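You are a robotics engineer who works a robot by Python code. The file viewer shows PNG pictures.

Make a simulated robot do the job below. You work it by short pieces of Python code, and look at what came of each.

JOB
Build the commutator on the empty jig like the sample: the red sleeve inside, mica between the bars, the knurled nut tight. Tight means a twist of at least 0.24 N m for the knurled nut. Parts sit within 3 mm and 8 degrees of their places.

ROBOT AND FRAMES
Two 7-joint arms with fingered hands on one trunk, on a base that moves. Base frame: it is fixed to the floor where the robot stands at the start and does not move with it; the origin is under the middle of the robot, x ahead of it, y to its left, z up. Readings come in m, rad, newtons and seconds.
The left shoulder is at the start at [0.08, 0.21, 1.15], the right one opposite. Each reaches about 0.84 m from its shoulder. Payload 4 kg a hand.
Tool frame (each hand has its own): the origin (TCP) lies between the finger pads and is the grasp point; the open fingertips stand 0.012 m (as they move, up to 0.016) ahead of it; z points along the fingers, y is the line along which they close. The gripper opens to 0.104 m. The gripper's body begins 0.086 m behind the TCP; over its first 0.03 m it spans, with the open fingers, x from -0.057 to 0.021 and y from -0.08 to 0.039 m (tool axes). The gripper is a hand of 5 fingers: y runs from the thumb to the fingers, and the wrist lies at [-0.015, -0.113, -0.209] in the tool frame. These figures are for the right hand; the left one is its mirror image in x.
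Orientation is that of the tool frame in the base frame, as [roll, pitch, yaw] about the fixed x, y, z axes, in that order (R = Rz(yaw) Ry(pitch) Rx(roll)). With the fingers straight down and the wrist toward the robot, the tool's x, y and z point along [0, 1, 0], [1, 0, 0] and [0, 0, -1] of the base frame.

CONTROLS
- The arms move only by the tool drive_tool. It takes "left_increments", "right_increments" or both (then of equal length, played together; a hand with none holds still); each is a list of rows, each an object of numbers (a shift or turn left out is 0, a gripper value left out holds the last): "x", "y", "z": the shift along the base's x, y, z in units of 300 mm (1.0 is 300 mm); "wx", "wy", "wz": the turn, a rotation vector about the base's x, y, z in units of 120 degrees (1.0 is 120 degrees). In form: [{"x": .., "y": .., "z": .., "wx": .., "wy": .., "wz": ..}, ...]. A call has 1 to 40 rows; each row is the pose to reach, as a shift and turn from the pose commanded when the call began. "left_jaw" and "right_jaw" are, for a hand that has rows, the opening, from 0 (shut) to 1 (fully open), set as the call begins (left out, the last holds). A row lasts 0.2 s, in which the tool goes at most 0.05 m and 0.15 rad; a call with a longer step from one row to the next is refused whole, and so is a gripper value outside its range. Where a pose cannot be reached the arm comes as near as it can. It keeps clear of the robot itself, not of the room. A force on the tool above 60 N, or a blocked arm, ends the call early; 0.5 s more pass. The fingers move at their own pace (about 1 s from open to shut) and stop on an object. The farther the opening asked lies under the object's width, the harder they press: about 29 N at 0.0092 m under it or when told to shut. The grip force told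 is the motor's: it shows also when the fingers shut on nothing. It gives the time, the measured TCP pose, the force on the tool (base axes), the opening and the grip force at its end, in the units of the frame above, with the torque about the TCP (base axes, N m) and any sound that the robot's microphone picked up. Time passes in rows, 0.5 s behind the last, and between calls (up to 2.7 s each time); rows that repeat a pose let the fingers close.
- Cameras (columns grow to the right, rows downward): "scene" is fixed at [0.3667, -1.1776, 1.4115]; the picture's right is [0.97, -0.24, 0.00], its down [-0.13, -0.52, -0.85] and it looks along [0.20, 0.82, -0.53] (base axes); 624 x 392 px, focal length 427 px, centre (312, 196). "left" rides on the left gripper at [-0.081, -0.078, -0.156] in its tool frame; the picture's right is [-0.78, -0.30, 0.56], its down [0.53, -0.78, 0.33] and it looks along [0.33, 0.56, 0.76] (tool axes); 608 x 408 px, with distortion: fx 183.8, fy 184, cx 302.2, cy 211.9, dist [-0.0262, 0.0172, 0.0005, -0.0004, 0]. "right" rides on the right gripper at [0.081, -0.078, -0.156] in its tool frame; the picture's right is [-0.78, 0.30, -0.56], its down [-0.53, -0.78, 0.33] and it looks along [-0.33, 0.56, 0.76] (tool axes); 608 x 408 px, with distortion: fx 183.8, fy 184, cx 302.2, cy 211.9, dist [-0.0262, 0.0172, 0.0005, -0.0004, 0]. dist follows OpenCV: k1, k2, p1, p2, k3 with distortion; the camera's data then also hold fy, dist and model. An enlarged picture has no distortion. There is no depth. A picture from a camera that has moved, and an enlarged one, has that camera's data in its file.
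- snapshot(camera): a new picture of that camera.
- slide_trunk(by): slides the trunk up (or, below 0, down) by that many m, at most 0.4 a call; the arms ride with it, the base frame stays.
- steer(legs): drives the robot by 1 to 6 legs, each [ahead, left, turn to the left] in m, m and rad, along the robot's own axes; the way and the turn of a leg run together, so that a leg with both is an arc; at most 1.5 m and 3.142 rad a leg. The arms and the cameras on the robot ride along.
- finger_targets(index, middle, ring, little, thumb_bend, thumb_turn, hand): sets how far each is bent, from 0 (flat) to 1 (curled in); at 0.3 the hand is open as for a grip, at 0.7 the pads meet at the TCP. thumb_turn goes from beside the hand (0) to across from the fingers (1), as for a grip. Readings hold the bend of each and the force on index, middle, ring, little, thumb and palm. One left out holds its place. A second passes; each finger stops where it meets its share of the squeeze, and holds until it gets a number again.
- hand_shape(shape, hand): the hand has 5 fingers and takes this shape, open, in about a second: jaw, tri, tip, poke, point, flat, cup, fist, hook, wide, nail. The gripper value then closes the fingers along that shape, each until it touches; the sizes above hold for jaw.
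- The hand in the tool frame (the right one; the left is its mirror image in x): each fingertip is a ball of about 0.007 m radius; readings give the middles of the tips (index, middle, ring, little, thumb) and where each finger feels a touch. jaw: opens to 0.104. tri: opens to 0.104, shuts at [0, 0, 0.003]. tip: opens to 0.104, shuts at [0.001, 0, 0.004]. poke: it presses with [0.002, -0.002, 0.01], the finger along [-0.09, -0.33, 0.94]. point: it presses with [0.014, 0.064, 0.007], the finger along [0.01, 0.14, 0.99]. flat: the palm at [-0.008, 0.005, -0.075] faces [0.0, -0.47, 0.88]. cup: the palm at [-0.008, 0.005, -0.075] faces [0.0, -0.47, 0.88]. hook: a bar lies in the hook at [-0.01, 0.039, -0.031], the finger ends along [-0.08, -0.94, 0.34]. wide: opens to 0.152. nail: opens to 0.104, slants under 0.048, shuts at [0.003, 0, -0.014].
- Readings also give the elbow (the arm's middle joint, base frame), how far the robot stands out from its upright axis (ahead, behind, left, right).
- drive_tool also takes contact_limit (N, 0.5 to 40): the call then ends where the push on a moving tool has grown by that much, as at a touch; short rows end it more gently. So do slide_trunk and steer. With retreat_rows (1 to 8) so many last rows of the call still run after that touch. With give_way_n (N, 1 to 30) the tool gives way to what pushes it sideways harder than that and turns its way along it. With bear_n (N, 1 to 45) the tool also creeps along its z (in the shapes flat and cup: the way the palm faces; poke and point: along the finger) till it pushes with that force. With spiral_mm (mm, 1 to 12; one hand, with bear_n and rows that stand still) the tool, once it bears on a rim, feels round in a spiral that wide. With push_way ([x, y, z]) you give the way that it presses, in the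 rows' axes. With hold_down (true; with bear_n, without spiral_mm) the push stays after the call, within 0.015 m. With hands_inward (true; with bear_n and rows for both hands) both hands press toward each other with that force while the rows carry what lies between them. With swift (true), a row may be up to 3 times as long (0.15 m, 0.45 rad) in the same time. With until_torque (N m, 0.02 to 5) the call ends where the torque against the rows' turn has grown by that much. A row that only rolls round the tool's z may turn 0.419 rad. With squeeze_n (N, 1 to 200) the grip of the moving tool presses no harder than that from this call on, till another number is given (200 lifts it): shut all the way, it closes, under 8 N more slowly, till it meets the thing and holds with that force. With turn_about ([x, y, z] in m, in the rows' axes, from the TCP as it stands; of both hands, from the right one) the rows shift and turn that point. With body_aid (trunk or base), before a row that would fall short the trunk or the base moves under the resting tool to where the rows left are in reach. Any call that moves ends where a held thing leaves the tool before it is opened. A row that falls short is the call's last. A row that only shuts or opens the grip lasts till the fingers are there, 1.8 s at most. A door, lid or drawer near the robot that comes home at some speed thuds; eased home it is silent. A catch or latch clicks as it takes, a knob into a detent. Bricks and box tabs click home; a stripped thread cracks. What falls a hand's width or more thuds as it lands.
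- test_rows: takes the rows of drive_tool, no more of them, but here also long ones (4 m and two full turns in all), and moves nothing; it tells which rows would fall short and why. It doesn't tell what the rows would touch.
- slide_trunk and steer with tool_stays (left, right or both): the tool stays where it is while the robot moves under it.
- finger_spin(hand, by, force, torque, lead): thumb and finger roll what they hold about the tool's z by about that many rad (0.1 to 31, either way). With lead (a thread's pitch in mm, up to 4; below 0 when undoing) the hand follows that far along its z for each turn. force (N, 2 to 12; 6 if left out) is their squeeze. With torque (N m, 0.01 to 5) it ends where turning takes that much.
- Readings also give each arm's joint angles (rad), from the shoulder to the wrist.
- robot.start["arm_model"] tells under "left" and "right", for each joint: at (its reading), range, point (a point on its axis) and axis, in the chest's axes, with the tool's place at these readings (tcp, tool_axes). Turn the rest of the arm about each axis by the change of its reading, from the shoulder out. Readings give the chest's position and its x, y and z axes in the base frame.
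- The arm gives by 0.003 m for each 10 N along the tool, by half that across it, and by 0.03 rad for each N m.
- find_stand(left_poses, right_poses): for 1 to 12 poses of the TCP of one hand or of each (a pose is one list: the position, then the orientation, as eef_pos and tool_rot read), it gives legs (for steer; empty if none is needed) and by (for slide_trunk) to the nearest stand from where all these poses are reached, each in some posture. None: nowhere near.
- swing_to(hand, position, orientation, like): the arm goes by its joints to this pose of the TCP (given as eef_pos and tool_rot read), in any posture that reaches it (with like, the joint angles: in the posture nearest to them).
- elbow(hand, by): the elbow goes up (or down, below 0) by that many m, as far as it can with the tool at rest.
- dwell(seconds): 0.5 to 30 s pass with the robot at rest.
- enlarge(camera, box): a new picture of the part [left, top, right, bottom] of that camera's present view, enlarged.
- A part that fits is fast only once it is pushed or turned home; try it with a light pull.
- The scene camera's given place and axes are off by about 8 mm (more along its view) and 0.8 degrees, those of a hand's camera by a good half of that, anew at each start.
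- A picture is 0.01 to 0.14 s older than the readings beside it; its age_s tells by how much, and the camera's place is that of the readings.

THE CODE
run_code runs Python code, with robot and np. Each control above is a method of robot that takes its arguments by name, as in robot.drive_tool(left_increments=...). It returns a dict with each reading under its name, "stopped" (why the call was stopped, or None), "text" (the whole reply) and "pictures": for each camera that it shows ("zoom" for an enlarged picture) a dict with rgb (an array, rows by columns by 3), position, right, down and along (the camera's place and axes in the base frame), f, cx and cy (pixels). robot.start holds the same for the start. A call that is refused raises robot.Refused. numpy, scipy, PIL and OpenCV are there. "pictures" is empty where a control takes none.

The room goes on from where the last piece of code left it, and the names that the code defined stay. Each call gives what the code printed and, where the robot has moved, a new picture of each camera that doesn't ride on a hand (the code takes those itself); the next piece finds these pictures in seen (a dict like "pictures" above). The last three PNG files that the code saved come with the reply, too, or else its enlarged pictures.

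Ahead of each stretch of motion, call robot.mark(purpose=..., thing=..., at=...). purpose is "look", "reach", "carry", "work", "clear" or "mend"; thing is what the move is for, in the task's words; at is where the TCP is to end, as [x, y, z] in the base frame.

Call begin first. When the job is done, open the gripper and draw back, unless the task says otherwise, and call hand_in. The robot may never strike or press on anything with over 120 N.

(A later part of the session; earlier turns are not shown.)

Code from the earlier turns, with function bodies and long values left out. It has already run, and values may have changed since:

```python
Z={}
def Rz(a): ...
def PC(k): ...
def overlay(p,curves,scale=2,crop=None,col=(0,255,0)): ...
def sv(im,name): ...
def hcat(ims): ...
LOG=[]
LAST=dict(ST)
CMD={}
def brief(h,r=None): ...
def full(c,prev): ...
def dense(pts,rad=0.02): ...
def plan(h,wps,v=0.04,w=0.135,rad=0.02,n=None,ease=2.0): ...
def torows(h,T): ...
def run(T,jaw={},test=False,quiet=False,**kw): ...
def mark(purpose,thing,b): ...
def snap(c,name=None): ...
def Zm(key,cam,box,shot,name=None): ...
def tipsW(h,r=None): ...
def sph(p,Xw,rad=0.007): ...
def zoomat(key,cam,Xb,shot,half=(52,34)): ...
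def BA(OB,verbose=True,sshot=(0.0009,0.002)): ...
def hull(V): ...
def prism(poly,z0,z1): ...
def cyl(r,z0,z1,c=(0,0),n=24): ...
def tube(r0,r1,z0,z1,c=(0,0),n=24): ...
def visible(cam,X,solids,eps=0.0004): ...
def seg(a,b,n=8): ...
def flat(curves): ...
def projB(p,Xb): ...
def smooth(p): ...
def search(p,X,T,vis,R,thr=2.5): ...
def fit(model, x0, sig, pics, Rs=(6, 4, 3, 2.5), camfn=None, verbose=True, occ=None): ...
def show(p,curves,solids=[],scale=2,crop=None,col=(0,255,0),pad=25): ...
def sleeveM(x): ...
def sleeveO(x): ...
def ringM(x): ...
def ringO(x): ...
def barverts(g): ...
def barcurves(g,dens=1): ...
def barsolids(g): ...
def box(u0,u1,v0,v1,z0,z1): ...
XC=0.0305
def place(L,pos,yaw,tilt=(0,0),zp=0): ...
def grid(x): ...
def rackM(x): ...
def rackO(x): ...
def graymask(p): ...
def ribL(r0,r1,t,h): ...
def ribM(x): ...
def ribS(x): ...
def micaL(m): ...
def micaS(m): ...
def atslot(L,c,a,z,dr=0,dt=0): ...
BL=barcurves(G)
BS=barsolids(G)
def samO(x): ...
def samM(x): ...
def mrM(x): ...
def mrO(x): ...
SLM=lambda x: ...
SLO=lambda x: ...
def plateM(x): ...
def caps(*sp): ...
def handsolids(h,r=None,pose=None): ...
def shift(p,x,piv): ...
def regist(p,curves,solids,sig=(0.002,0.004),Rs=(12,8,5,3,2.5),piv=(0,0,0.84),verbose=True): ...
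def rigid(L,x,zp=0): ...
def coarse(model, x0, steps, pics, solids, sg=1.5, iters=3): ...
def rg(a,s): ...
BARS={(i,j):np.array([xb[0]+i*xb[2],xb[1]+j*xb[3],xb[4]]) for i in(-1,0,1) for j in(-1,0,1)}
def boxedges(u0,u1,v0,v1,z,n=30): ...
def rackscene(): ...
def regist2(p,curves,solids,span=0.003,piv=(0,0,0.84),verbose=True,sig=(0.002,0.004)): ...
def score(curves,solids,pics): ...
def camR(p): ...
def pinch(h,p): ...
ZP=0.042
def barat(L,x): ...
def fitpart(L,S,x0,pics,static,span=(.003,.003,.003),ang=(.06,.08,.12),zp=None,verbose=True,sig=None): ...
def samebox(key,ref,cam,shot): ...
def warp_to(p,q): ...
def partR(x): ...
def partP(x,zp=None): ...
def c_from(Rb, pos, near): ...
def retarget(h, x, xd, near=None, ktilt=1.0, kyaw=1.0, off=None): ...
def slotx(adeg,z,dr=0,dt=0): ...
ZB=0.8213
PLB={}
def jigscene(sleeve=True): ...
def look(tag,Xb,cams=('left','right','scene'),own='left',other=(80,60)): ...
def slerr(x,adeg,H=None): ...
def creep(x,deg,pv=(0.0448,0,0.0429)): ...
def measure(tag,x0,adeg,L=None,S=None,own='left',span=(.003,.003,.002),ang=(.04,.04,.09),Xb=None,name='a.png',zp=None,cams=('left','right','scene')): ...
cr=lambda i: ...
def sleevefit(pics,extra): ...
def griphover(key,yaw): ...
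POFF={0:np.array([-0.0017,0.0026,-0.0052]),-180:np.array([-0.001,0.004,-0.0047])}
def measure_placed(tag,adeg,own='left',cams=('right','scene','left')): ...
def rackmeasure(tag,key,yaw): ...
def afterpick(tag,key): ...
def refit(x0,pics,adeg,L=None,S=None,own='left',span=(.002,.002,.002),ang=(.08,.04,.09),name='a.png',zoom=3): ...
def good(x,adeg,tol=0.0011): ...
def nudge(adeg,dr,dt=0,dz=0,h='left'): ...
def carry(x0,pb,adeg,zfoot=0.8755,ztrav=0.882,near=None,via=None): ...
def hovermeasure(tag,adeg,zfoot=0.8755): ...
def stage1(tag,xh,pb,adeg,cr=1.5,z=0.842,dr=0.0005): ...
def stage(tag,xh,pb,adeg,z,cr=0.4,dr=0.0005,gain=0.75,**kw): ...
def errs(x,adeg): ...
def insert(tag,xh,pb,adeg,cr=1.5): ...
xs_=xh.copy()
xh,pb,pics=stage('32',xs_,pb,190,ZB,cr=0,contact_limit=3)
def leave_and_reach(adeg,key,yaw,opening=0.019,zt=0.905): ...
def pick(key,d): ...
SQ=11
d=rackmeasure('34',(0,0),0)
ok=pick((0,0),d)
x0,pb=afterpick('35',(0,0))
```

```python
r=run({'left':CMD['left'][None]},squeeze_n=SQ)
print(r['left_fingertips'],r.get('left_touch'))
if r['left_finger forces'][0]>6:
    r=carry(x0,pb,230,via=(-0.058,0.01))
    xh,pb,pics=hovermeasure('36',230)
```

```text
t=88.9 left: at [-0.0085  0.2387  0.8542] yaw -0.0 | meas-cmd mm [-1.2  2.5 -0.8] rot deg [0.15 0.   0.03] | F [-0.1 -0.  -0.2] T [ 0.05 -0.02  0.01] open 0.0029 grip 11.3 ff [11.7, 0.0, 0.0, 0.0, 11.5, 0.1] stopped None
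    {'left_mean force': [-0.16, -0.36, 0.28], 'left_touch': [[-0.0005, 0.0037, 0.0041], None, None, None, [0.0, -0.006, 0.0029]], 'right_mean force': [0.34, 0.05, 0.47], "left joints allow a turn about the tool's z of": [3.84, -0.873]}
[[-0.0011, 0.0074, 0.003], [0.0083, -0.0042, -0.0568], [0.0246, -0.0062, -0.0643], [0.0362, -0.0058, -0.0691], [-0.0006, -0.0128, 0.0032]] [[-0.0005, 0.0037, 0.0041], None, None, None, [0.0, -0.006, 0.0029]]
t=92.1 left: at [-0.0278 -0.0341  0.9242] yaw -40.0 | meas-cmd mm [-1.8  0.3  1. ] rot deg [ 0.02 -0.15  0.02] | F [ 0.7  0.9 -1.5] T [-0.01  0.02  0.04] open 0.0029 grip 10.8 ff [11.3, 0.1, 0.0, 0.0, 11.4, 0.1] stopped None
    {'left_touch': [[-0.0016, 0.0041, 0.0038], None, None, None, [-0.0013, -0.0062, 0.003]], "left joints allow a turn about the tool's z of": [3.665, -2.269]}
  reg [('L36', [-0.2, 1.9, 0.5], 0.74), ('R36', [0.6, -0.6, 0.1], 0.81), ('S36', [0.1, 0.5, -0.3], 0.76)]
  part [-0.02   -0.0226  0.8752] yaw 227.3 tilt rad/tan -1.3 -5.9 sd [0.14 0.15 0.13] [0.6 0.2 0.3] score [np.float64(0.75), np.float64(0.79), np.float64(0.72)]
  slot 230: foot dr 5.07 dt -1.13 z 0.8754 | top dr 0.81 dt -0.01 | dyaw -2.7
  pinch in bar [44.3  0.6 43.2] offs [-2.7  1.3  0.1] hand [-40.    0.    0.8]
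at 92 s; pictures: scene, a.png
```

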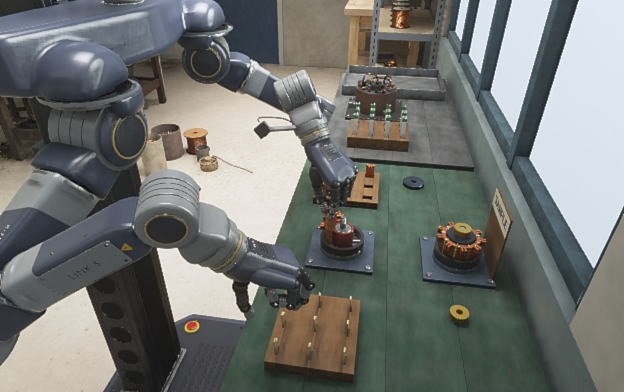

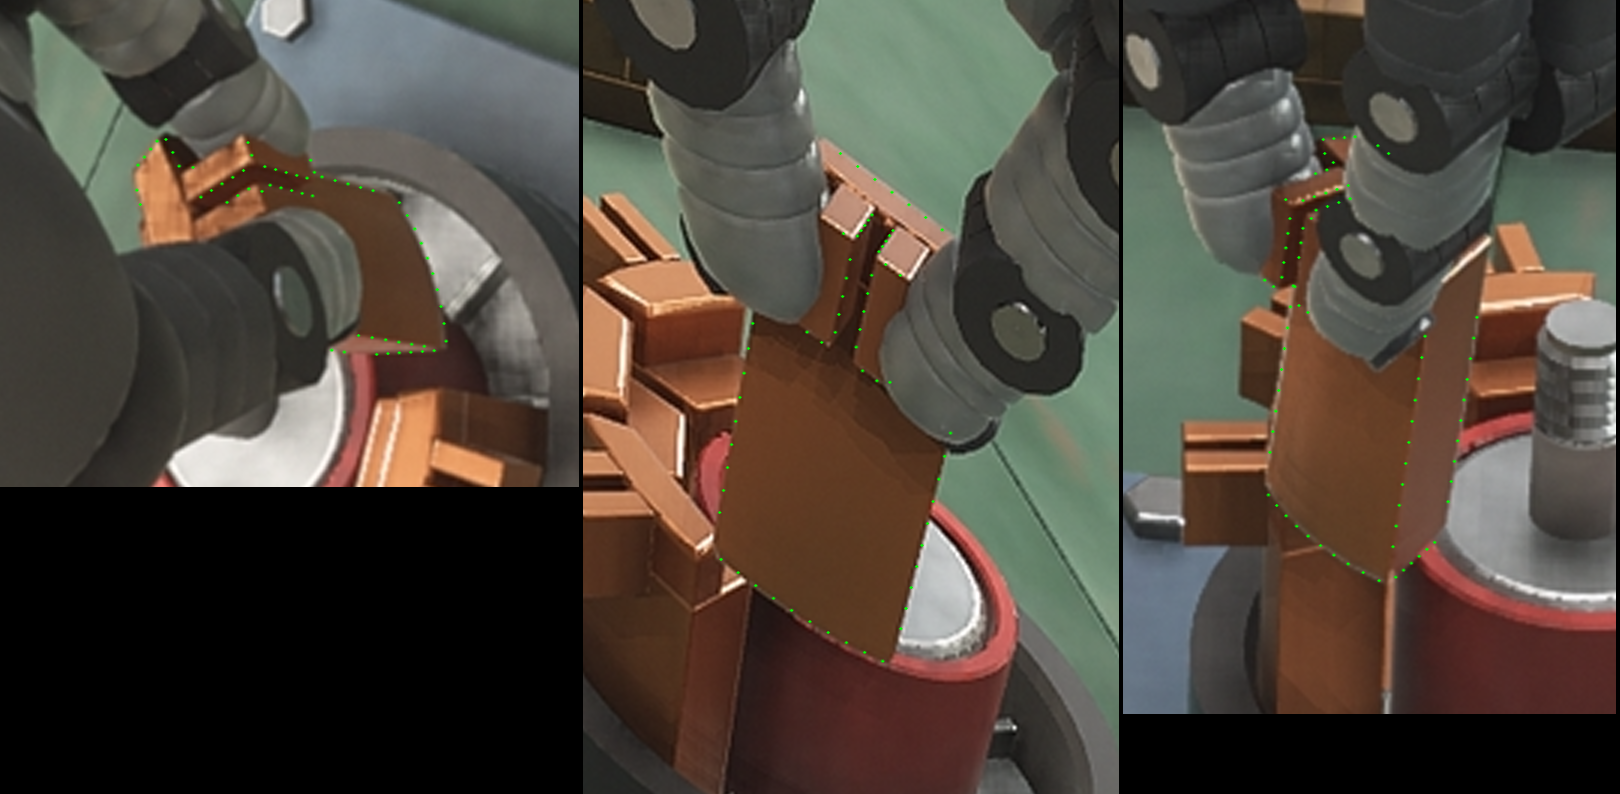

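```python
xh,pb,pics,ok=insert('37',xh,pb,230,cr=1.5);print(ok,np.degrees(CMD['left'][3:]))
```

```text
t=93.5 left: at [-0.0283 -0.0338  0.8875] yaw -37.4 | meas-cmd mm [-2.4  1.2 -1.1] rot deg [0.24 0.02 0.19] | F [-0.2 -0.4 -1.1] T [-0.01  0.03  0.01] open 0.0029 grip 11.4 ff [11.2, 0.0, 0.0, 0.0, 11.3, 0.0] stopped None
    {'left_touch': [[-0.0013, 0.004, 0.003], None, None, None, [-0.0004, -0.0063, 0.0032]], "left joints allow a turn about the tool's z of": [3.84, -0.698]}
  reg [('L37a', [-1.6, 1.3, -0.8], 0.76), ('R37a', [0.7, -0.5, -0.0], 0.81), ('S37a', [0.1, 0.7, -0.5], 0.76)]
  part [-0.0201 -0.0224  0.8415] yaw 230.3 tilt rad/tan -0.5 0.2 sd [0.14 0.15 0.15] [0.6 0.3 0.3] score [np.float64(0.81), np.float64(0.78), np.float64(0.54)]
  slot 230: foot dr 0.57 dt -0.58 z 0.8415 | top dr 0.74 dt -0.23 | dyaw 0.3
t=94.6 left: at [-0.0284 -0.0334  0.8753] yaw -37.5 | meas-cmd mm [-2.9  1.6 -0.4] rot deg [0.34 0.23 0.07] | F [-0.1  0.5 -1.8] T [-0.03  0.01  0.03] open 0.003 grip 10.4 ff [10.4, 0.0, 0.0, 0.1, 10.5, 0.0] stopped None
    {'left_touch': [[-0.002, 0.0038, 0.0044], None, None, None, [-0.0009, -0.0057, 0.0024]], "left joints allow a turn about the tool's z of": [3.84, -0.698]}
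  reg [('L37b', [-1.9, 0.8, -1.3], 0.78), ('R37b', [0.7, -0.5, 0.0], 0.8), ('S37b', [0.0, 0.8, -0.6], 0.75)]
  part [-0.0199 -0.022   0.8286] yaw 230.1 tilt rad/tan -0.2 0.7 sd [0.15 0.16 0.19] [0.7 0.3 0.4] score [np.float64(0.77), np.float64(0.84), np.float64(0.59)]
  slot 230: foot dr -0.24 dt -0.46 z 0.8286 | top dr 0.31 dt -0.31 | dyaw 0.1
t=95.5 left: at [-0.0274 -0.0338  0.8685] yaw -37.4 | meas-cmd mm [-1.8  1.5  0. ] rot deg [ 0.28  0.29 -0.1 ] | F [ 0.7 -0.3 -2.2] T [-0.03  0.01 -0.01] open 0.0022 grip 11.0 ff [11.4, 0.1, 0.0, 0.1, 10.8, 0.0] stopped None
    {'left_touch': [[-0.0018, 0.0043, 0.0053], None, None, None, [-0.0018, -0.0061, 0.003]], "left joints allow a turn about the tool's z of": [3.84, -0.698]}
  reg [('L37c', [-1.3, 1.3, 0.1], 0.76), ('R37c', [0.6, -0.5, -0.0], 0.79), ('S37c', [0.0, -1.0, 1.0], 0.73)]
  part [-0.0204 -0.0229  0.8219] yaw 232.7 tilt rad/tan -0.4 1.9 sd [0.19 0.17 0.22] [0.8 0.4 0.5] score [np.float64(0.72), np.float64(0.76), np.float64(0.57)]
  slot 230: foot dr -0.10 dt -0.45 z 0.8219 | top dr 1.31 dt -0.11 | dyaw 2.7
True [-37.5112  -1.9509   7.8526]
at 95 s; pictures: scene, a.png
```

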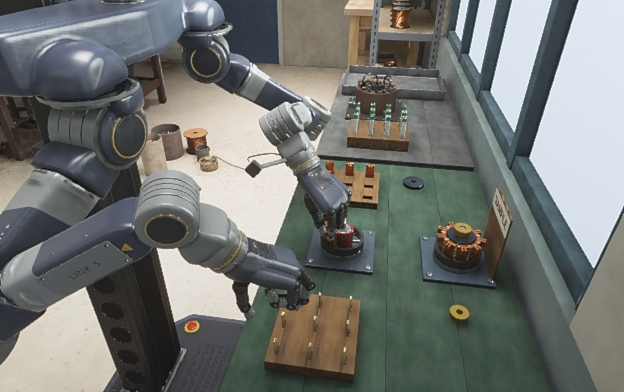

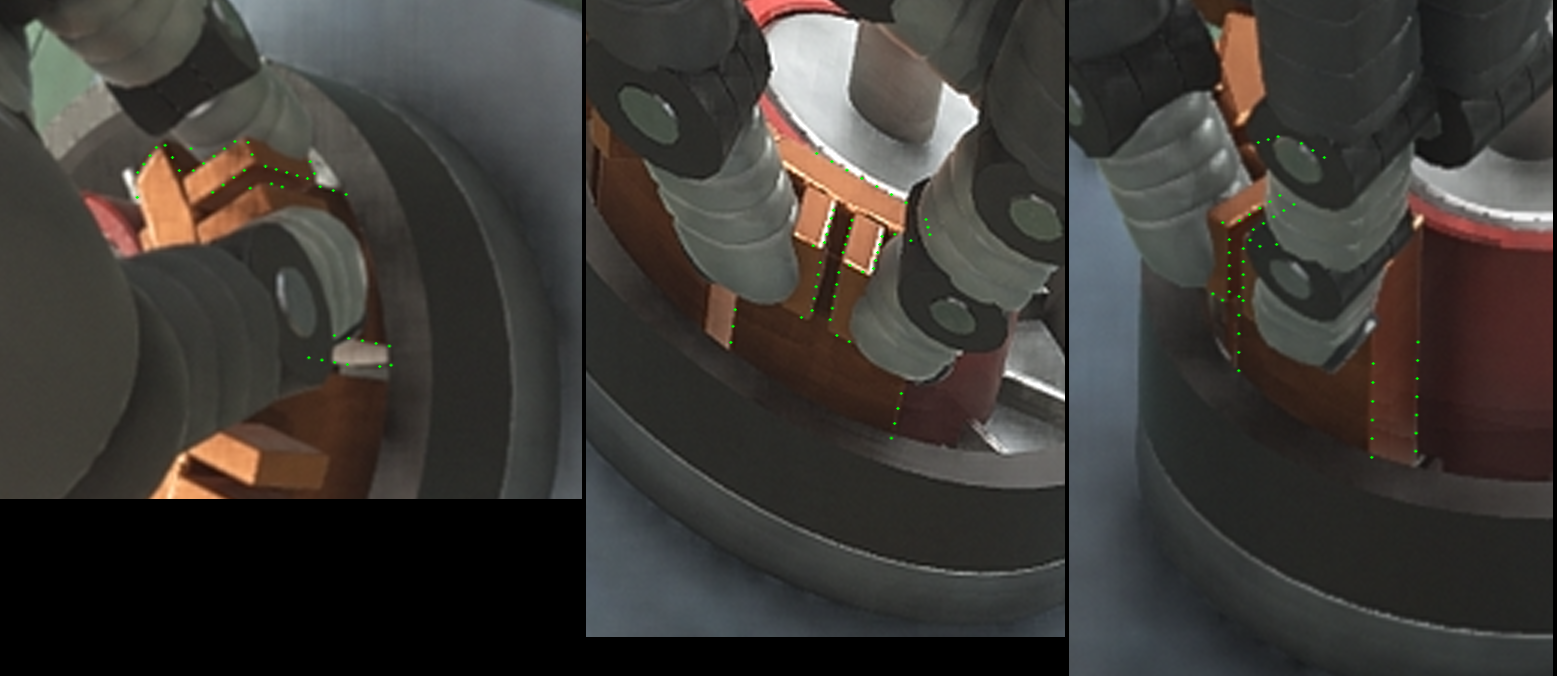

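```python
def pick(key,d):
    c=CMD['left'].copy();d=d*[0.8,0.8,1]-[0,0,0.0005]
    T=plan('left',[[c[0]+d[0],c[1]+d[1],c[2]-0.004],c[:3]+d],v=0.009,rad=0.002)
    mark('reach','bar',T[-1]);run({'left':T},quiet=True)
    held=lambda r:0.017<r['left_fingertips'][0][1]-r['left_fingertips'][4][1]<0.0235 and r['left_finger forces'][0]>4 and r['left_finger forces'][4]>4
    r=run({'left':CMD['left'][None]},jaw={'left':0.0},squeeze_n=7,quiet=True)
    if not held(r):brief('left');return False
    r=run({'left':CMD['left'][None]},squeeze_n=SQ)
    return held(r)
def carry(x0,pb,adeg,zfoot=0.8755,ztrav=0.882,near=None,via=None,slip=5.5):
    c=CMD['left'].copy()
    e=retarget('left',creep(x0,slip,pb),slotx(adeg,zfoot,dr=0.0008),near=near)
    zt=e[2]+ztrav-zfoot;z1=c[2]+0.066
    wp=[[c[0],c[1],c[2]+0.018],[c[0],c[1],min(z1,zt),c[3]+np.clip((e[3]-c[3])*0.3,-.3,.3)]]+([[*via,zt,c[3]+(e[3]-c[3])*.8,*e[4:]]] if via is not None else [])+[[e[0],e[1],zt,*e[3:]],e]
    T=plan('left',wp,v=0.03,w=0.145,rad=[0.005,0.012]+([0.03] if via is not None else [])+[min(0.012,zt-e[2])])
    s=c.copy();s[2]+=0.003;T=np.vstack([s[None],T,T[-1:]])
    tr=run({'left':T},test=True)
    if tr!=['every row is in reach']:print(tr);return None
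    mark('carry','bar',e-[0,0,zfoot-ZB,0,0,0])
    return run({'left':T},squeeze_n=SQ)
def fetch(tag,prev,key,yaw,adeg,via=None,near=None):
    leave_and_reach(prev,key,yaw)
    measure_placed(tag+'p',prev,cams=('right','scene'))
    f,dy=errs(PLB[prev],prev)
    d=rackmeasure(tag+'r',key,yaw)
    if f[2]>0.8235 or np.abs(d[:2]).max()>0.005 or abs(d[2]+0.016)>0.004:print('HALT rack');return None
    if not pick(key,d):print('HALT pick');return None
    x0,pb=afterpick(tag+'k',key)
    if not 0.0428<pb[0]<0.0459:print('HALT pinch');return None
    if carry(x0,pb,adeg,via=via,near=near) is None:return None
    return hovermeasure(tag+'h',adeg)
o=fetch('40',230,(1,1),0,270,via=(0.04,-0.03))
if o:xh,pb,pics=o
```

```text
t=100.8 left: at [0.0445 0.2907 0.8725] yaw -0.2 | meas-cmd mm [-3.3 -0.2  0.2] rot deg [0.09 0.   0.2 ] | F [-0.3 -0.3  0.4] T [0.02 0.01 0.  ] open 0.0178 grip 0.1 ff [0.1, 0.0, 0.0, 0.0, 0.0, 0.0] stopped None
    {"left joints allow a turn about the tool's z of": [3.491, -1.047]}
  part [-0.0196 -0.022   0.8216] yaw 231.3 tilt rad/tan -0.2 0.6 sd [0.12 0.2  0.2 ] [0.6 0.4 0.5] score [np.float64(0.83), np.float64(0.71)]
  slot 230: foot dr -0.34 dt -0.22 z 0.8216 | top dr 0.07 dt -0.10 | dyaw 1.3
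  reg mm [-0.7   1.73 -1.03] deg [ 0.1  -0.05 -0.13] score 0.78
  to go mm [  0.6   1.5 -16.3] pinch-cmd [-3.2  0.  -4.9]
t=103.1 left: at [0.0458 0.293  0.8556] yaw -0.1 | meas-cmd mm [-2.5  0.9  0.1] rot deg [0.21 0.   0.09] | F [0.9 0.5 0.2] T [-0.04  0.01  0.  ] open 0.0058 grip 3.2 ff [3.8, 0.0, 0.0, 0.0, 3.9, 0.0] stopped None
HALT pick
at 103 s; pictures: scene, a.png, b.png
```

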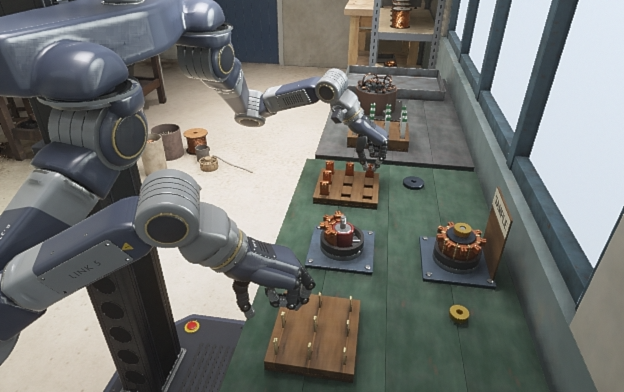

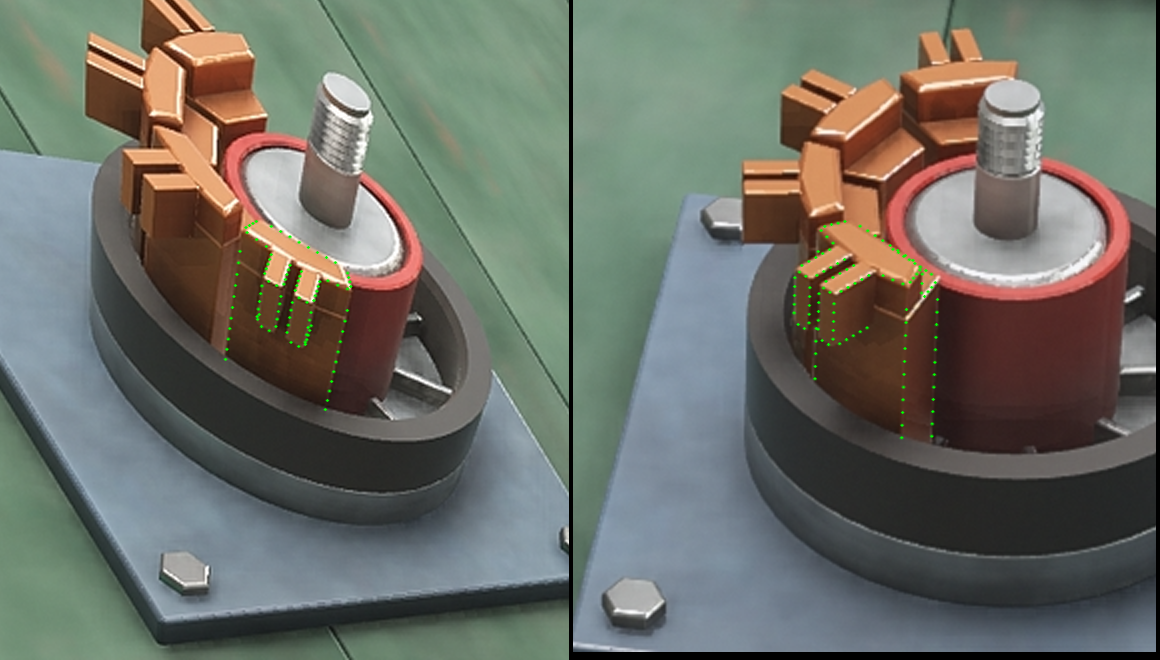

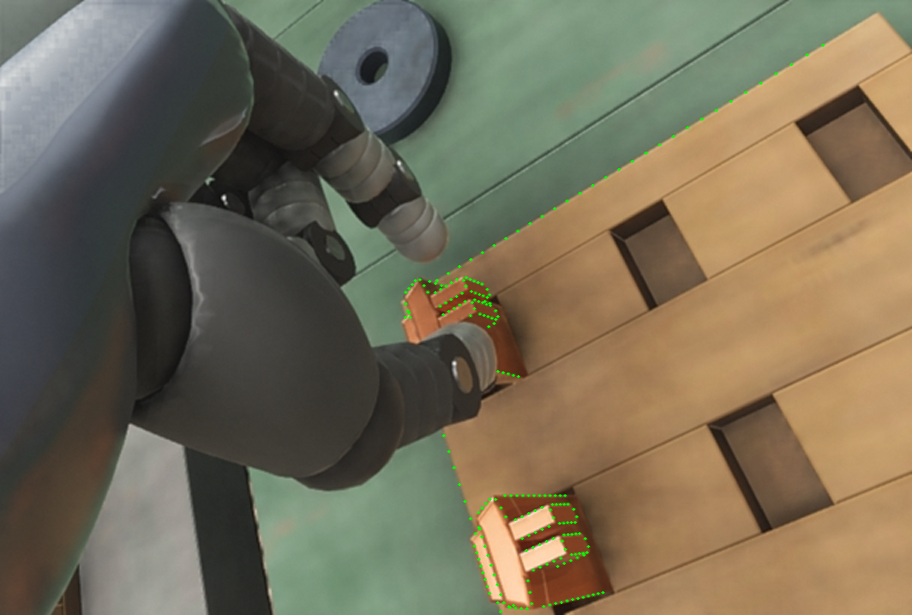

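```python
held=lambda r,f=4:0.017<r['left_fingertips'][0][1]-r['left_fingertips'][4][1]<0.0235 and r['left_finger forces'][0]>f and r['left_finger forces'][4]>f
def pick(key,d):
    c=CMD['left'].copy();d=d*[0.8,0.8,1]-[0,0,0.0005]
    T=plan('left',[[c[0]+d[0],c[1]+d[1],c[2]-0.004],c[:3]+d],v=0.009,rad=0.002)
    mark('reach','bar',T[-1]);run({'left':T},quiet=True)
    r=run({'left':CMD['left'][None]},jaw={'left':0.0},squeeze_n=7,quiet=True)
    if not held(r,1.5):brief('left');return False
    r=run({'left':CMD['left'][None]},squeeze_n=SQ)
    return held(r,8)
r=run({'left':CMD['left'][None]},squeeze_n=SQ);print(r['left_fingertips'])
if held(r,8):
    x0,pb=afterpick('40k',(1,1))
    if 0.0428<pb[0]<0.0459 and carry(x0,pb,270,via=(0.04,-0.03)) is not None:
        xh,pb,pics=hovermeasure('40h',270)
```

```text
t=103.7 left: at [0.0459 0.2929 0.8557] yaw -0.1 | meas-cmd mm [-2.4  0.7  0.2] rot deg [0.21 0.   0.09] | F [-0.3  0.3  0.3] T [0.01 0.   0.04] open 0.0052 grip 5.1 ff [4.7, 0.0, 0.1, 0.0, 4.9, 0.0] stopped None
    {'left_mean force': [-0.23, 0.01, 0.29], 'left_touch': [[-0.0006, 0.0045, 0.004], None, None, None, [-0.0003, -0.006, 0.0027]], 'right_mean force': [0.08, -0.06, 0.17], "left joints allow a turn about the tool's z of": [3.491, -1.047]}
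[[-0.0006, 0.0086, 0.0035], [0.0091, -0.0034, -0.0561], [0.0249, -0.005, -0.0633], [0.0351, -0.0066, -0.0679], [0.0, -0.011, 0.0031]]
at 104 s; pictures: scene
```

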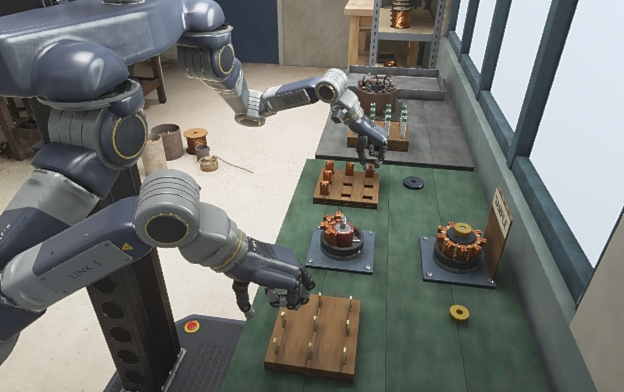

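```python
x0,pb=afterpick('40k',(1,1))
zoomat('L40z','left',griphover((1,1),0)[0],'L40',(52,34))
pics=[regist2(PC(k),rackscene()[0],rackscene()[1]+handsolids('left')+[hull(c) for c in barat(BS,x0)],piv=BARS[1,1],span=0.004) for k in('L40k','S40k')]
xx=fitpart(BL,BS,x0,pics,rackscene()[1]+handsolids('left'),span=(.002,.002,.001),ang=(.08,.04,.06));print((xx[:3]-x0[:3])*1000,(pinch('left',pics[0])-partP(xx))@partR(xx)+[XC,0,ZP])
sv(hcat([overlay(Z['L40z'],[],2.5,(170,70,470,350)),overlay(Z['S40k'],[],3,(200,70,440,290))]),'a.png')
```

```text
pinch in bar [43.8 -0.5 44. ] score 0.81
  reg mm [-0.03 -0.29 -1.64] deg [ 0.09 -0.05 -0.03] score 0.8
  reg mm [ 0.03  0.21 -0.17] deg [-0.02  0.03  0.03] score 0.82
  part [0.0449 0.3076 0.8072] yaw -89.9 tilt rad/tan -1.2 -0.5 sd [0.25 0.24 0.31] [1.  0.5 0.8] score [np.float64(0.61), np.float64(0.85)]
[-0.26    1.0931 -0.0836] [ 0.0445 -0.0002  0.0434]
at 104 s; pictures: a.png
```

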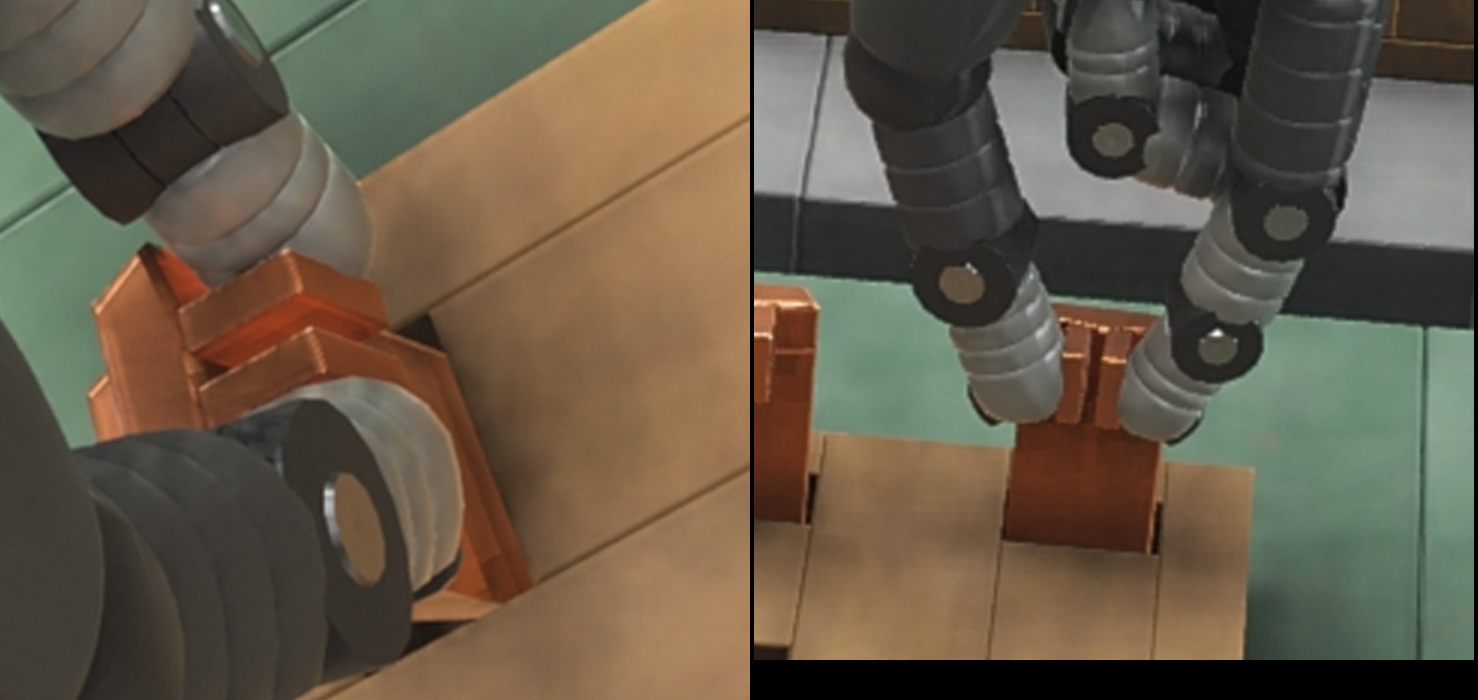

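```python
r=run({'left':np.array([CMD['left']]*3)},jaw={'left':0.0},squeeze_n=SQ);print(r['left_fingertips'],r['left_bend'])
```

```text
t=104.4 left: at [0.0458 0.2929 0.8557] yaw -0.1 | meas-cmd mm [-2.5  0.8  0.2] rot deg [0.21 0.   0.09] | F [ 0.4  0.5 -0.1] T [0.03 0.01 0.  ] open 0.0047 grip 4.4 ff [4.8, 0.0, 0.0, 0.1, 4.8, 0.0] stopped None
    {'left_mean force': [-0.34, 0.23, -0.08], 'left_touch': [[-0.0011, 0.0042, 0.0039], None, None, None, [-0.0005, -0.0062, 0.0035]], 'right_mean force': [0.39, 0.3, -0.03], "left joints allow a turn about the tool's z of": [3.491, -1.047]}
[[-0.0006, 0.0086, 0.0035], [0.0091, -0.0034, -0.0561], [0.0249, -0.0055, -0.0641], [0.0366, -0.0059, -0.0691], [0.0, -0.011, 0.0031]] [0.67, 0.99, 1.0, 1.0, 0.67, 1.0]
at 104 s; pictures: scene
```

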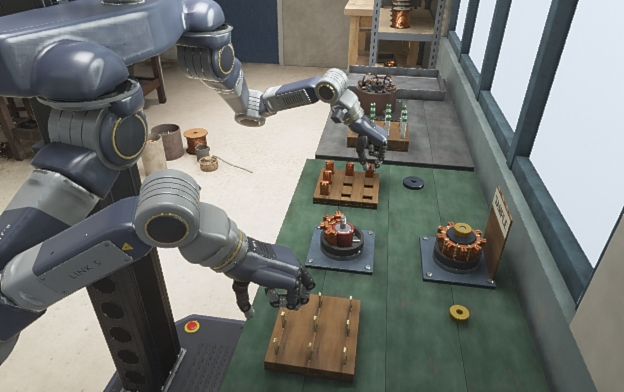

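```python
mark('mend','bar',CMD['left'])
c=CMD['left'].copy();c[1]-=0.0008;c[0]+=0.0005;c[2]-=0.0005
r=run({'left':c[None]},jaw={'left':0.0145})
r=run({'left':c[None]},jaw={'left':0.0},squeeze_n=SQ);print(r['left_fingertips'],r['left_bend'])
x0,pb=afterpick('41k',(1,1))
```

```text
t=105.1 left: at [0.046  0.2929 0.8545] yaw -0.1 | meas-cmd mm [-2.7  1.6 -0.5] rot deg [0.21 0.   0.09] | F [ 0.3 -1.4  0. ] T [0.   0.   0.02] open 0.0083 grip 0.1 ff [0.0, 0.0, 0.0, 0.0, 0.1, 0.1] stopped None
    {"left joints allow a turn about the tool's z of": [3.491, -1.047]}
t=106.2 left: at [0.046  0.293  0.8543] yaw -0.1 | meas-cmd mm [-2.8  1.7 -0.7] rot deg [0.21 0.   0.09] | F [-0.4 -0.6 -0.1] T [-0.01 -0.    0.04] open 0.0018 grip 11.0 ff [11.3, 0.0, 0.1, 0.1, 11.4, 0.1] stopped None
    {'left_mean force': [-0.01, -0.04, 0.13], 'left_touch': [[-0.0013, 0.004, 0.0048], None, None, None, [0.0002, -0.0059, 0.0033]], 'right_mean force': [0.17, 0.0, -0.04], "left joints allow a turn about the tool's z of": [3.491, -1.047]}
[[-0.0019, 0.0073, 0.0057], [0.0087, -0.0038, -0.0518], [0.0254, -0.0074, -0.0602], [0.0364, -0.0081, -0.0653], [-0.0003, -0.011, 0.0036]] [0.67, 0.96, 0.98, 0.99, 0.68, 1.0]
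  pinch in bar [43.4  0.5 42.7] score 0.81
at 106 s; pictures: scene, 329_zoom.png, 330_zoom.png
```

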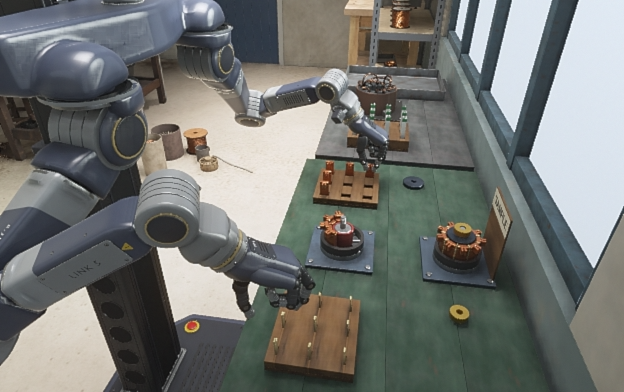

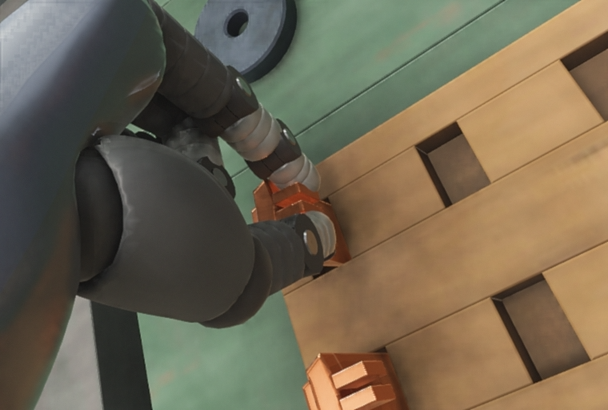

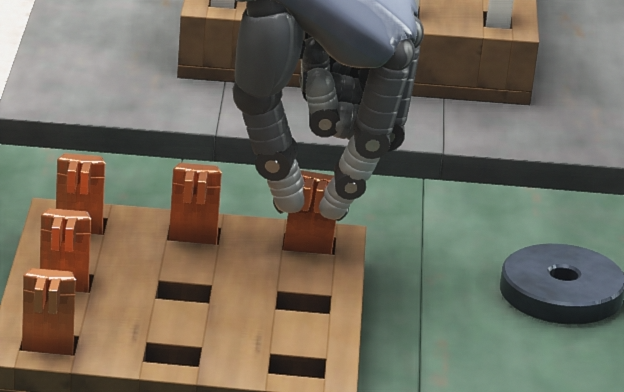

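```python
x0[1]+=0.001;pb[0]+=0.001
if carry(x0,pb,270,via=(0.04,-0.03)) is not None:
    xh,pb,pics=hovermeasure('41h',270)
```

```text
t=110.7 left: at [ 0.0021 -0.0447  0.923 ] yaw 0.1 | meas-cmd mm [-1.6  1.7 -0.2] rot deg [-0.13 -0.11 -0.14] | F [ 0.1 -0.4 -0.6] T [ 0.01 -0.03 -0.02] open 0.0025 grip 10.9 ff [11.1, 0.0, 0.0, 0.1, 11.1, 0.0] stopped None
    {'left_touch': [[-0.0022, 0.0044, 0.0038], None, None, None, [-0.0007, -0.0057, 0.0035]], "left joints allow a turn about the tool's z of": [4.014, -1.92]}
  reg [('L41h', [0.2, 0.1, -0.3], 0.74), ('R41h', [0.3, 0.3, 1.0], 0.79), ('S41h', [0.1, 0.0, 0.1], 0.73)]
  part [ 0.0014 -0.0322  0.8755] yaw 266.9 tilt rad/tan -2.0 -3.0 sd [0.16 0.17 0.17] [0.6 0.3 0.3] score [np.float64(0.69), np.float64(0.81), np.float64(0.82)]
  slot 270: foot dr 5.13 dt -0.29 z 0.8756 | top dr 3.04 dt 1.32 | dyaw -3.1
  pinch in bar [43.5  0.5 43. ] offs [-2.5  1.3 -0.5] hand [-0.   0.   5.5]
at 111 s; pictures: scene, a.png
```

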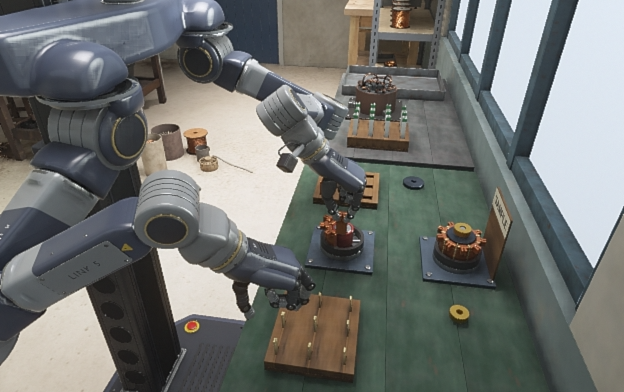

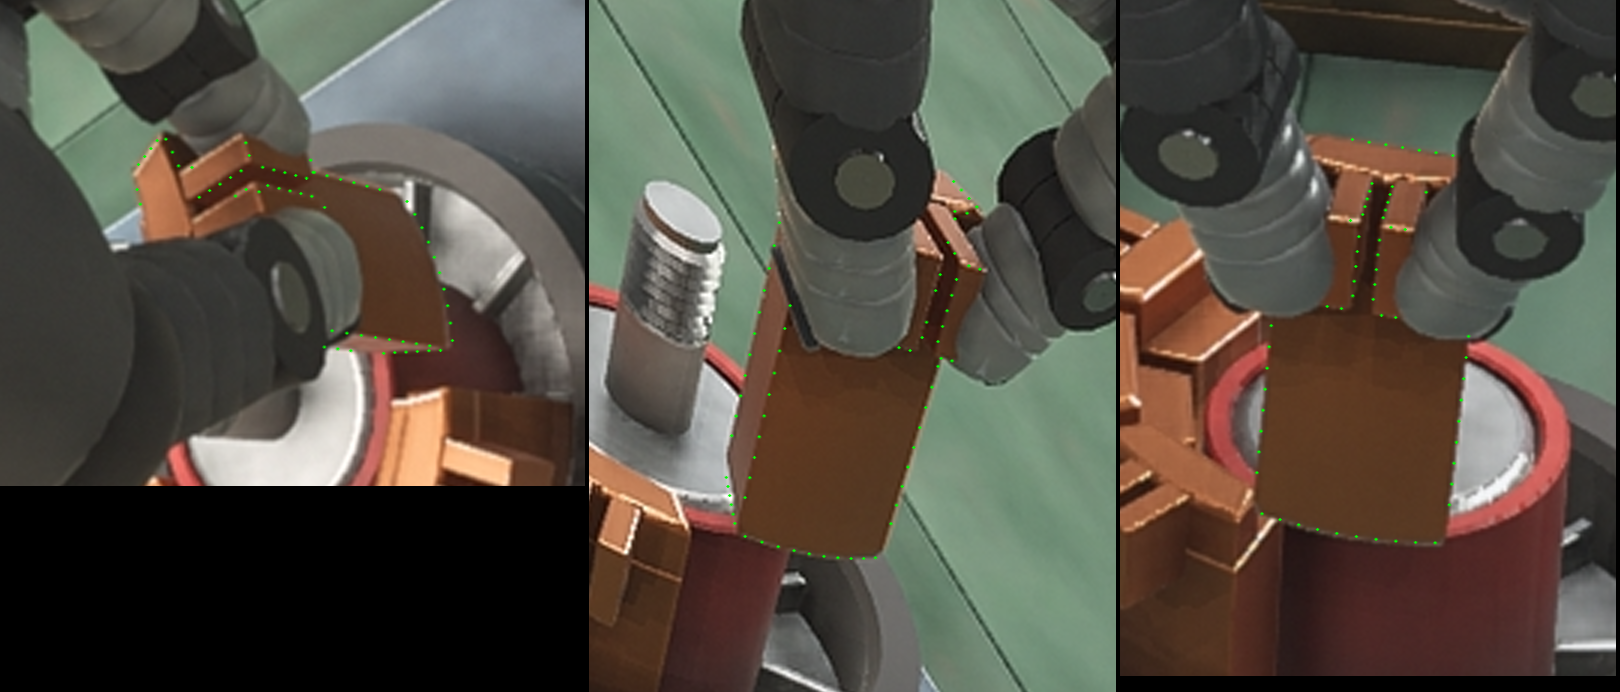

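```python
xh,pb,pics,ok=insert('42',xh,pb,270,cr=1.2);print(ok,np.degrees(CMD['left'][3:]))
```

```text
t=112.4 left: at [ 0.0004 -0.0424  0.8896] yaw 3.1 | meas-cmd mm [-2.5  1.8  0.6] rot deg [ 0.22 -0.11  0.14] | F [ 0.2  0.4 -1.6] T [ 0.01  0.   -0.01] open 0.0025 grip 10.8 ff [11.1, 0.1, 0.1, 0.0, 11.0, 0.0] stopped None
    {'left_touch': [[-0.0022, 0.0041, 0.0043], None, None, None, [-0.0008, -0.0055, 0.0022]], "left joints allow a turn about the tool's z of": [4.014, -1.745]}
  reg [('L42a', [0.7, 0.1, 0.1], 0.75), ('R42a', [0.4, 0.5, 0.9], 0.81), ('S42a', [0.1, 0.8, -0.5], 0.78)]
  part [ 0.0004 -0.0283  0.8417] yaw 270.2 tilt rad/tan -0.4 0.1 sd [0.17 0.2  0.2 ] [0.6 0.3 0.3] score [np.float64(0.78), np.float64(0.79), np.float64(0.76)]
  slot 270: foot dr -0.87 dt -0.02 z 0.8418 | top dr -0.81 dt 0.29 | dyaw 0.2
t=113.5 left: at [ 0.0013 -0.0424  0.8753] yaw 3.1 | meas-cmd mm [-1.5  2.7 -0.5] rot deg [ 0.14  0.26 -0.04] | F [ 0.2 -0.8 -0.5] T [0.01 0.   0.  ] open 0.0025 grip 11.3 ff [11.0, 0.0, 0.1, 0.1, 11.0, 0.1] stopped None
    {'left_touch': [[-0.0021, 0.0047, 0.0043], None, None, None, [-0.0015, -0.0064, 0.0024]], "left joints allow a turn about the tool's z of": [4.014, -1.745]}
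  reg [('L42b', [-0.1, -0.3, -1.0], 0.74), ('R42b', [0.4, 0.7, 0.8], 0.8), ('S42b', [0.1, 0.7, -0.4], 0.78)]
  part [ 0.0009 -0.0289  0.8285] yaw 270.1 tilt rad/tan 0.2 1.2 sd [0.18 0.2  0.26] [0.7 0.4 0.6] score [np.float64(0.73), np.float64(0.85), np.float64(0.76)]
  slot 270: foot dr -1.12 dt 0.90 z 0.8286 | top dr -0.21 dt 0.75 | dyaw 0.1
t=114.4 left: at [ 0.0001 -0.0441  0.8693] yaw 3.0 | meas-cmd mm [-2.   1.7  0.5] rot deg [-0.05  0.16 -0.1 ] | F [ 0.  -0.5 -1.1] T [-0.01 -0.04 -0.01] open 0.0025 grip 11.3 ff [11.1, 0.0, 0.0, 0.0, 11.1, 0.0] stopped None
    {'left_touch': [[-0.0017, 0.0044, 0.0035], None, None, None, [-0.0008, -0.0058, 0.0029]], "left joints allow a turn about the tool's z of": [4.014, -1.745]}
  reg [('L42c', [1.0, -0.3, 0.1], 0.74), ('R42c', [0.4, 0.6, 0.8], 0.8), ('S42c', [0.1, 0.7, -0.5], 0.76)]
  part [ 0.0001 -0.0303  0.8222] yaw 270.4 tilt rad/tan 0.2 1.3 sd [0.2  0.21 0.27] [0.8 0.5 0.7] score [np.float64(0.8), np.float64(0.91), np.float64(0.75)]
  slot 270: foot dr 0.24 dt 0.09 z 0.8222 | top dr 1.16 dt -0.05 | dyaw 0.4
True [ 2.9463 -2.35    9.0718]
at 114 s; pictures: scene, a.png
```

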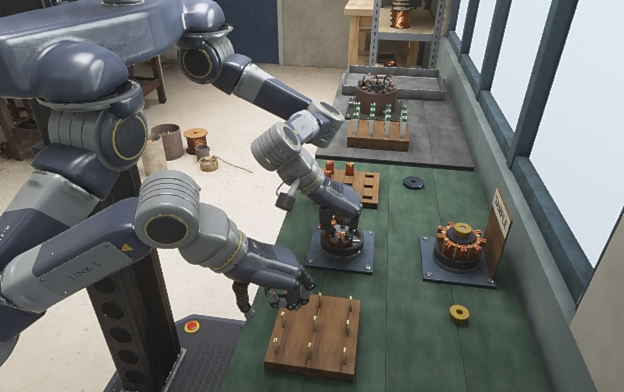

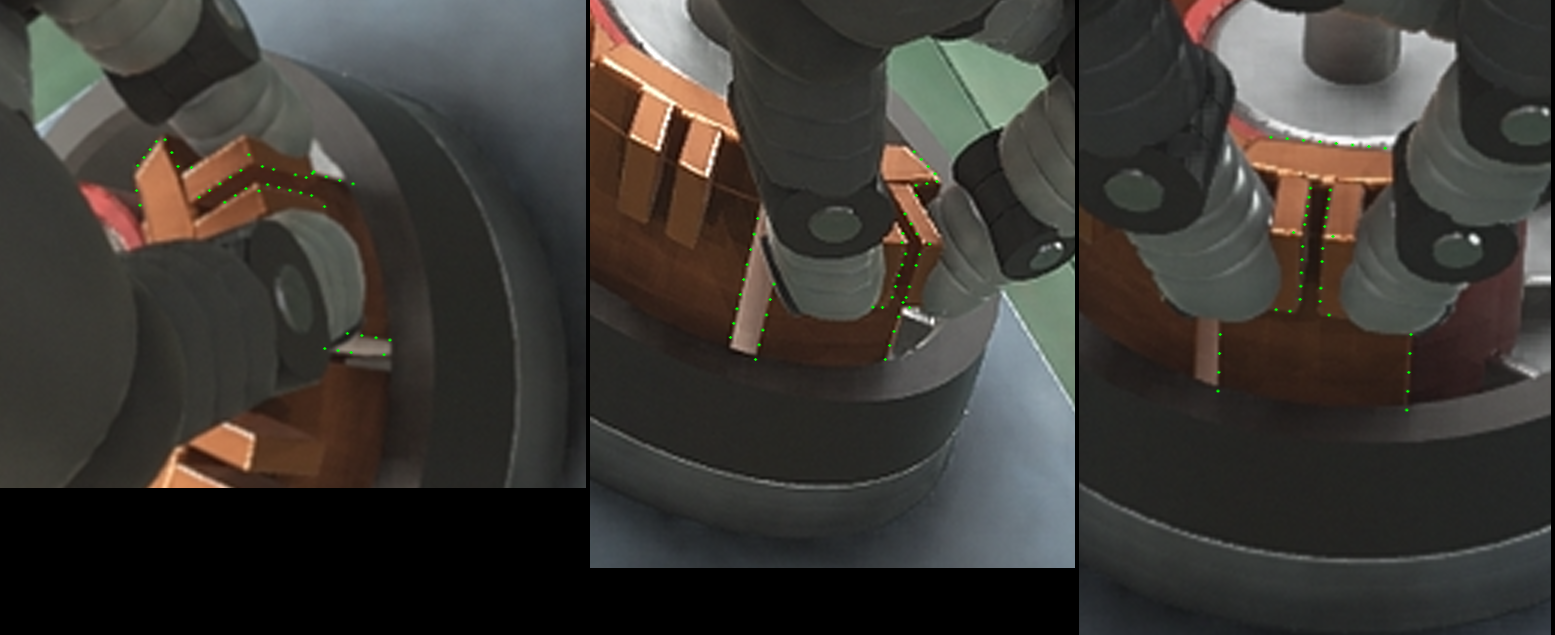

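```python
def pick(key,d):
    c=CMD['left'].copy();d=d*[0.8,0.8,1]-[0,0,0.0005]
    T=plan('left',[[c[0]+d[0],c[1]+d[1],c[2]-0.004],c[:3]+d],v=0.009,rad=0.002)
    mark('reach','bar',T[-1]);run({'left':T},quiet=True)
    r=run({'left':CMD['left'][None]},jaw={'left':0.0},squeeze_n=SQ)
    return held(r,7)
XG=0.0447
tt=run({'left':plan('left',[[0.003,-0.045,0.925],[0.032,-0.034,0.925,np.radians(44),-0.04,0.17],[0.032,-0.034,0.868]])},test=True);print(tt)
if tt==['every row is in reach']:
    o=fetch('43',270,(0,1),0,310,via=(0.052,-0.01))
    if o:xh,pb,pics=o
```

```text
['every row is in reach']
t=119.5 left: at [-0.0106  0.2938  0.8732] yaw -0.3 | meas-cmd mm [-3.4  3.   0.9] rot deg [0.09 0.29 0.26] | F [-0.4 -0.5 -0.6] T [-0.02  0.01  0.01] open 0.0196 grip 0.1 ff [0.1, 0.1, 0.0, 0.1, 0.0, 0.0] stopped None
    {"left joints allow a turn about the tool's z of": [3.665, -0.873]}
  part [ 0.0002 -0.03    0.8215] yaw 269.8 tilt rad/tan -0.1 0.2 sd [0.14 0.17 0.22] [0.6 0.4 0.6] score [np.float64(0.88), np.float64(0.81)]
  slot 270: foot dr 0.69 dt 0.03 z 0.8215 | top dr 0.82 dt 0.12 | dyaw -0.2
  reg mm [-0.32  0.1  -0.02] deg [ 0.09 -0.01  0.13] score 0.73
  to go mm [  2.2  -1.1 -16.4] pinch-cmd [-4.8  2.6 -4.8]
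t=122.0 left: at [-0.0072  0.2914  0.8555] yaw -0.3 | meas-cmd mm [-1.7  1.5  0.1] rot deg [0.21 0.29 0.26] | F [-0.   0.9  0. ] T [-0.01  0.01 -0.01] open 0.0064 grip 11.1 ff [10.2, 0.0, 0.1, 0.0, 10.5, 0.0] stopped None
    {'left_mean force': [-0.04, 0.0, 0.18], 'left_touch': [[-0.0012, 0.0063, 0.0041], None, None, None, [-0.0003, -0.0036, 0.0026]], 'right_mean force': [-0.14, 0.06, -0.23], "left joints allow a turn about the tool's z of": [3.665, -1.047]}
  pinch in bar [45.2  1.4 43.3] score 0.72
t=125.9 left: at [ 0.0317 -0.0347  0.9256] yaw 39.7 | meas-cmd mm [-2.2  0.4  2. ] rot deg [0.01 0.4  0.26] | F [ 0.3 -0.1 -0.3] T [0.01 0.01 0.04] open 0.0069 grip 10.8 ff [10.1, 0.0, 0.0, 0.0, 10.1, 0.1] stopped None
    {'left_touch': [[-0.0016, 0.0048, 0.0043], None, None, None, [-0.0007, -0.0045, 0.0032]], "left joints allow a turn about the tool's z of": [3.84, -1.396]}
  reg [('L43h', [0.9, -1.2, 1.0], 0.75), ('R43h', [-1.1, 1.2, -0.4], 0.83), ('S43h', [0.1, 0.2, -0.0], 0.8)]
  part [ 0.0235 -0.0222  0.8771] yaw 309.9 tilt rad/tan -2.8 -3.5 sd [0.11 0.17 0.17] [0.5 0.3 0.2] score [np.float64(0.8), np.float64(0.74), np.float64(0.77)]
  slot 310: foot dr 5.16 dt 0.68 z 0.8773 | top dr 2.64 dt 2.76 | dyaw -0.1
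  pinch in bar [45.3 -1.5 43.1] offs [-2.1  0.7  1.1] hand [40.   0.   5.5]
at 126 s; pictures: scene, b.png, a.png
```

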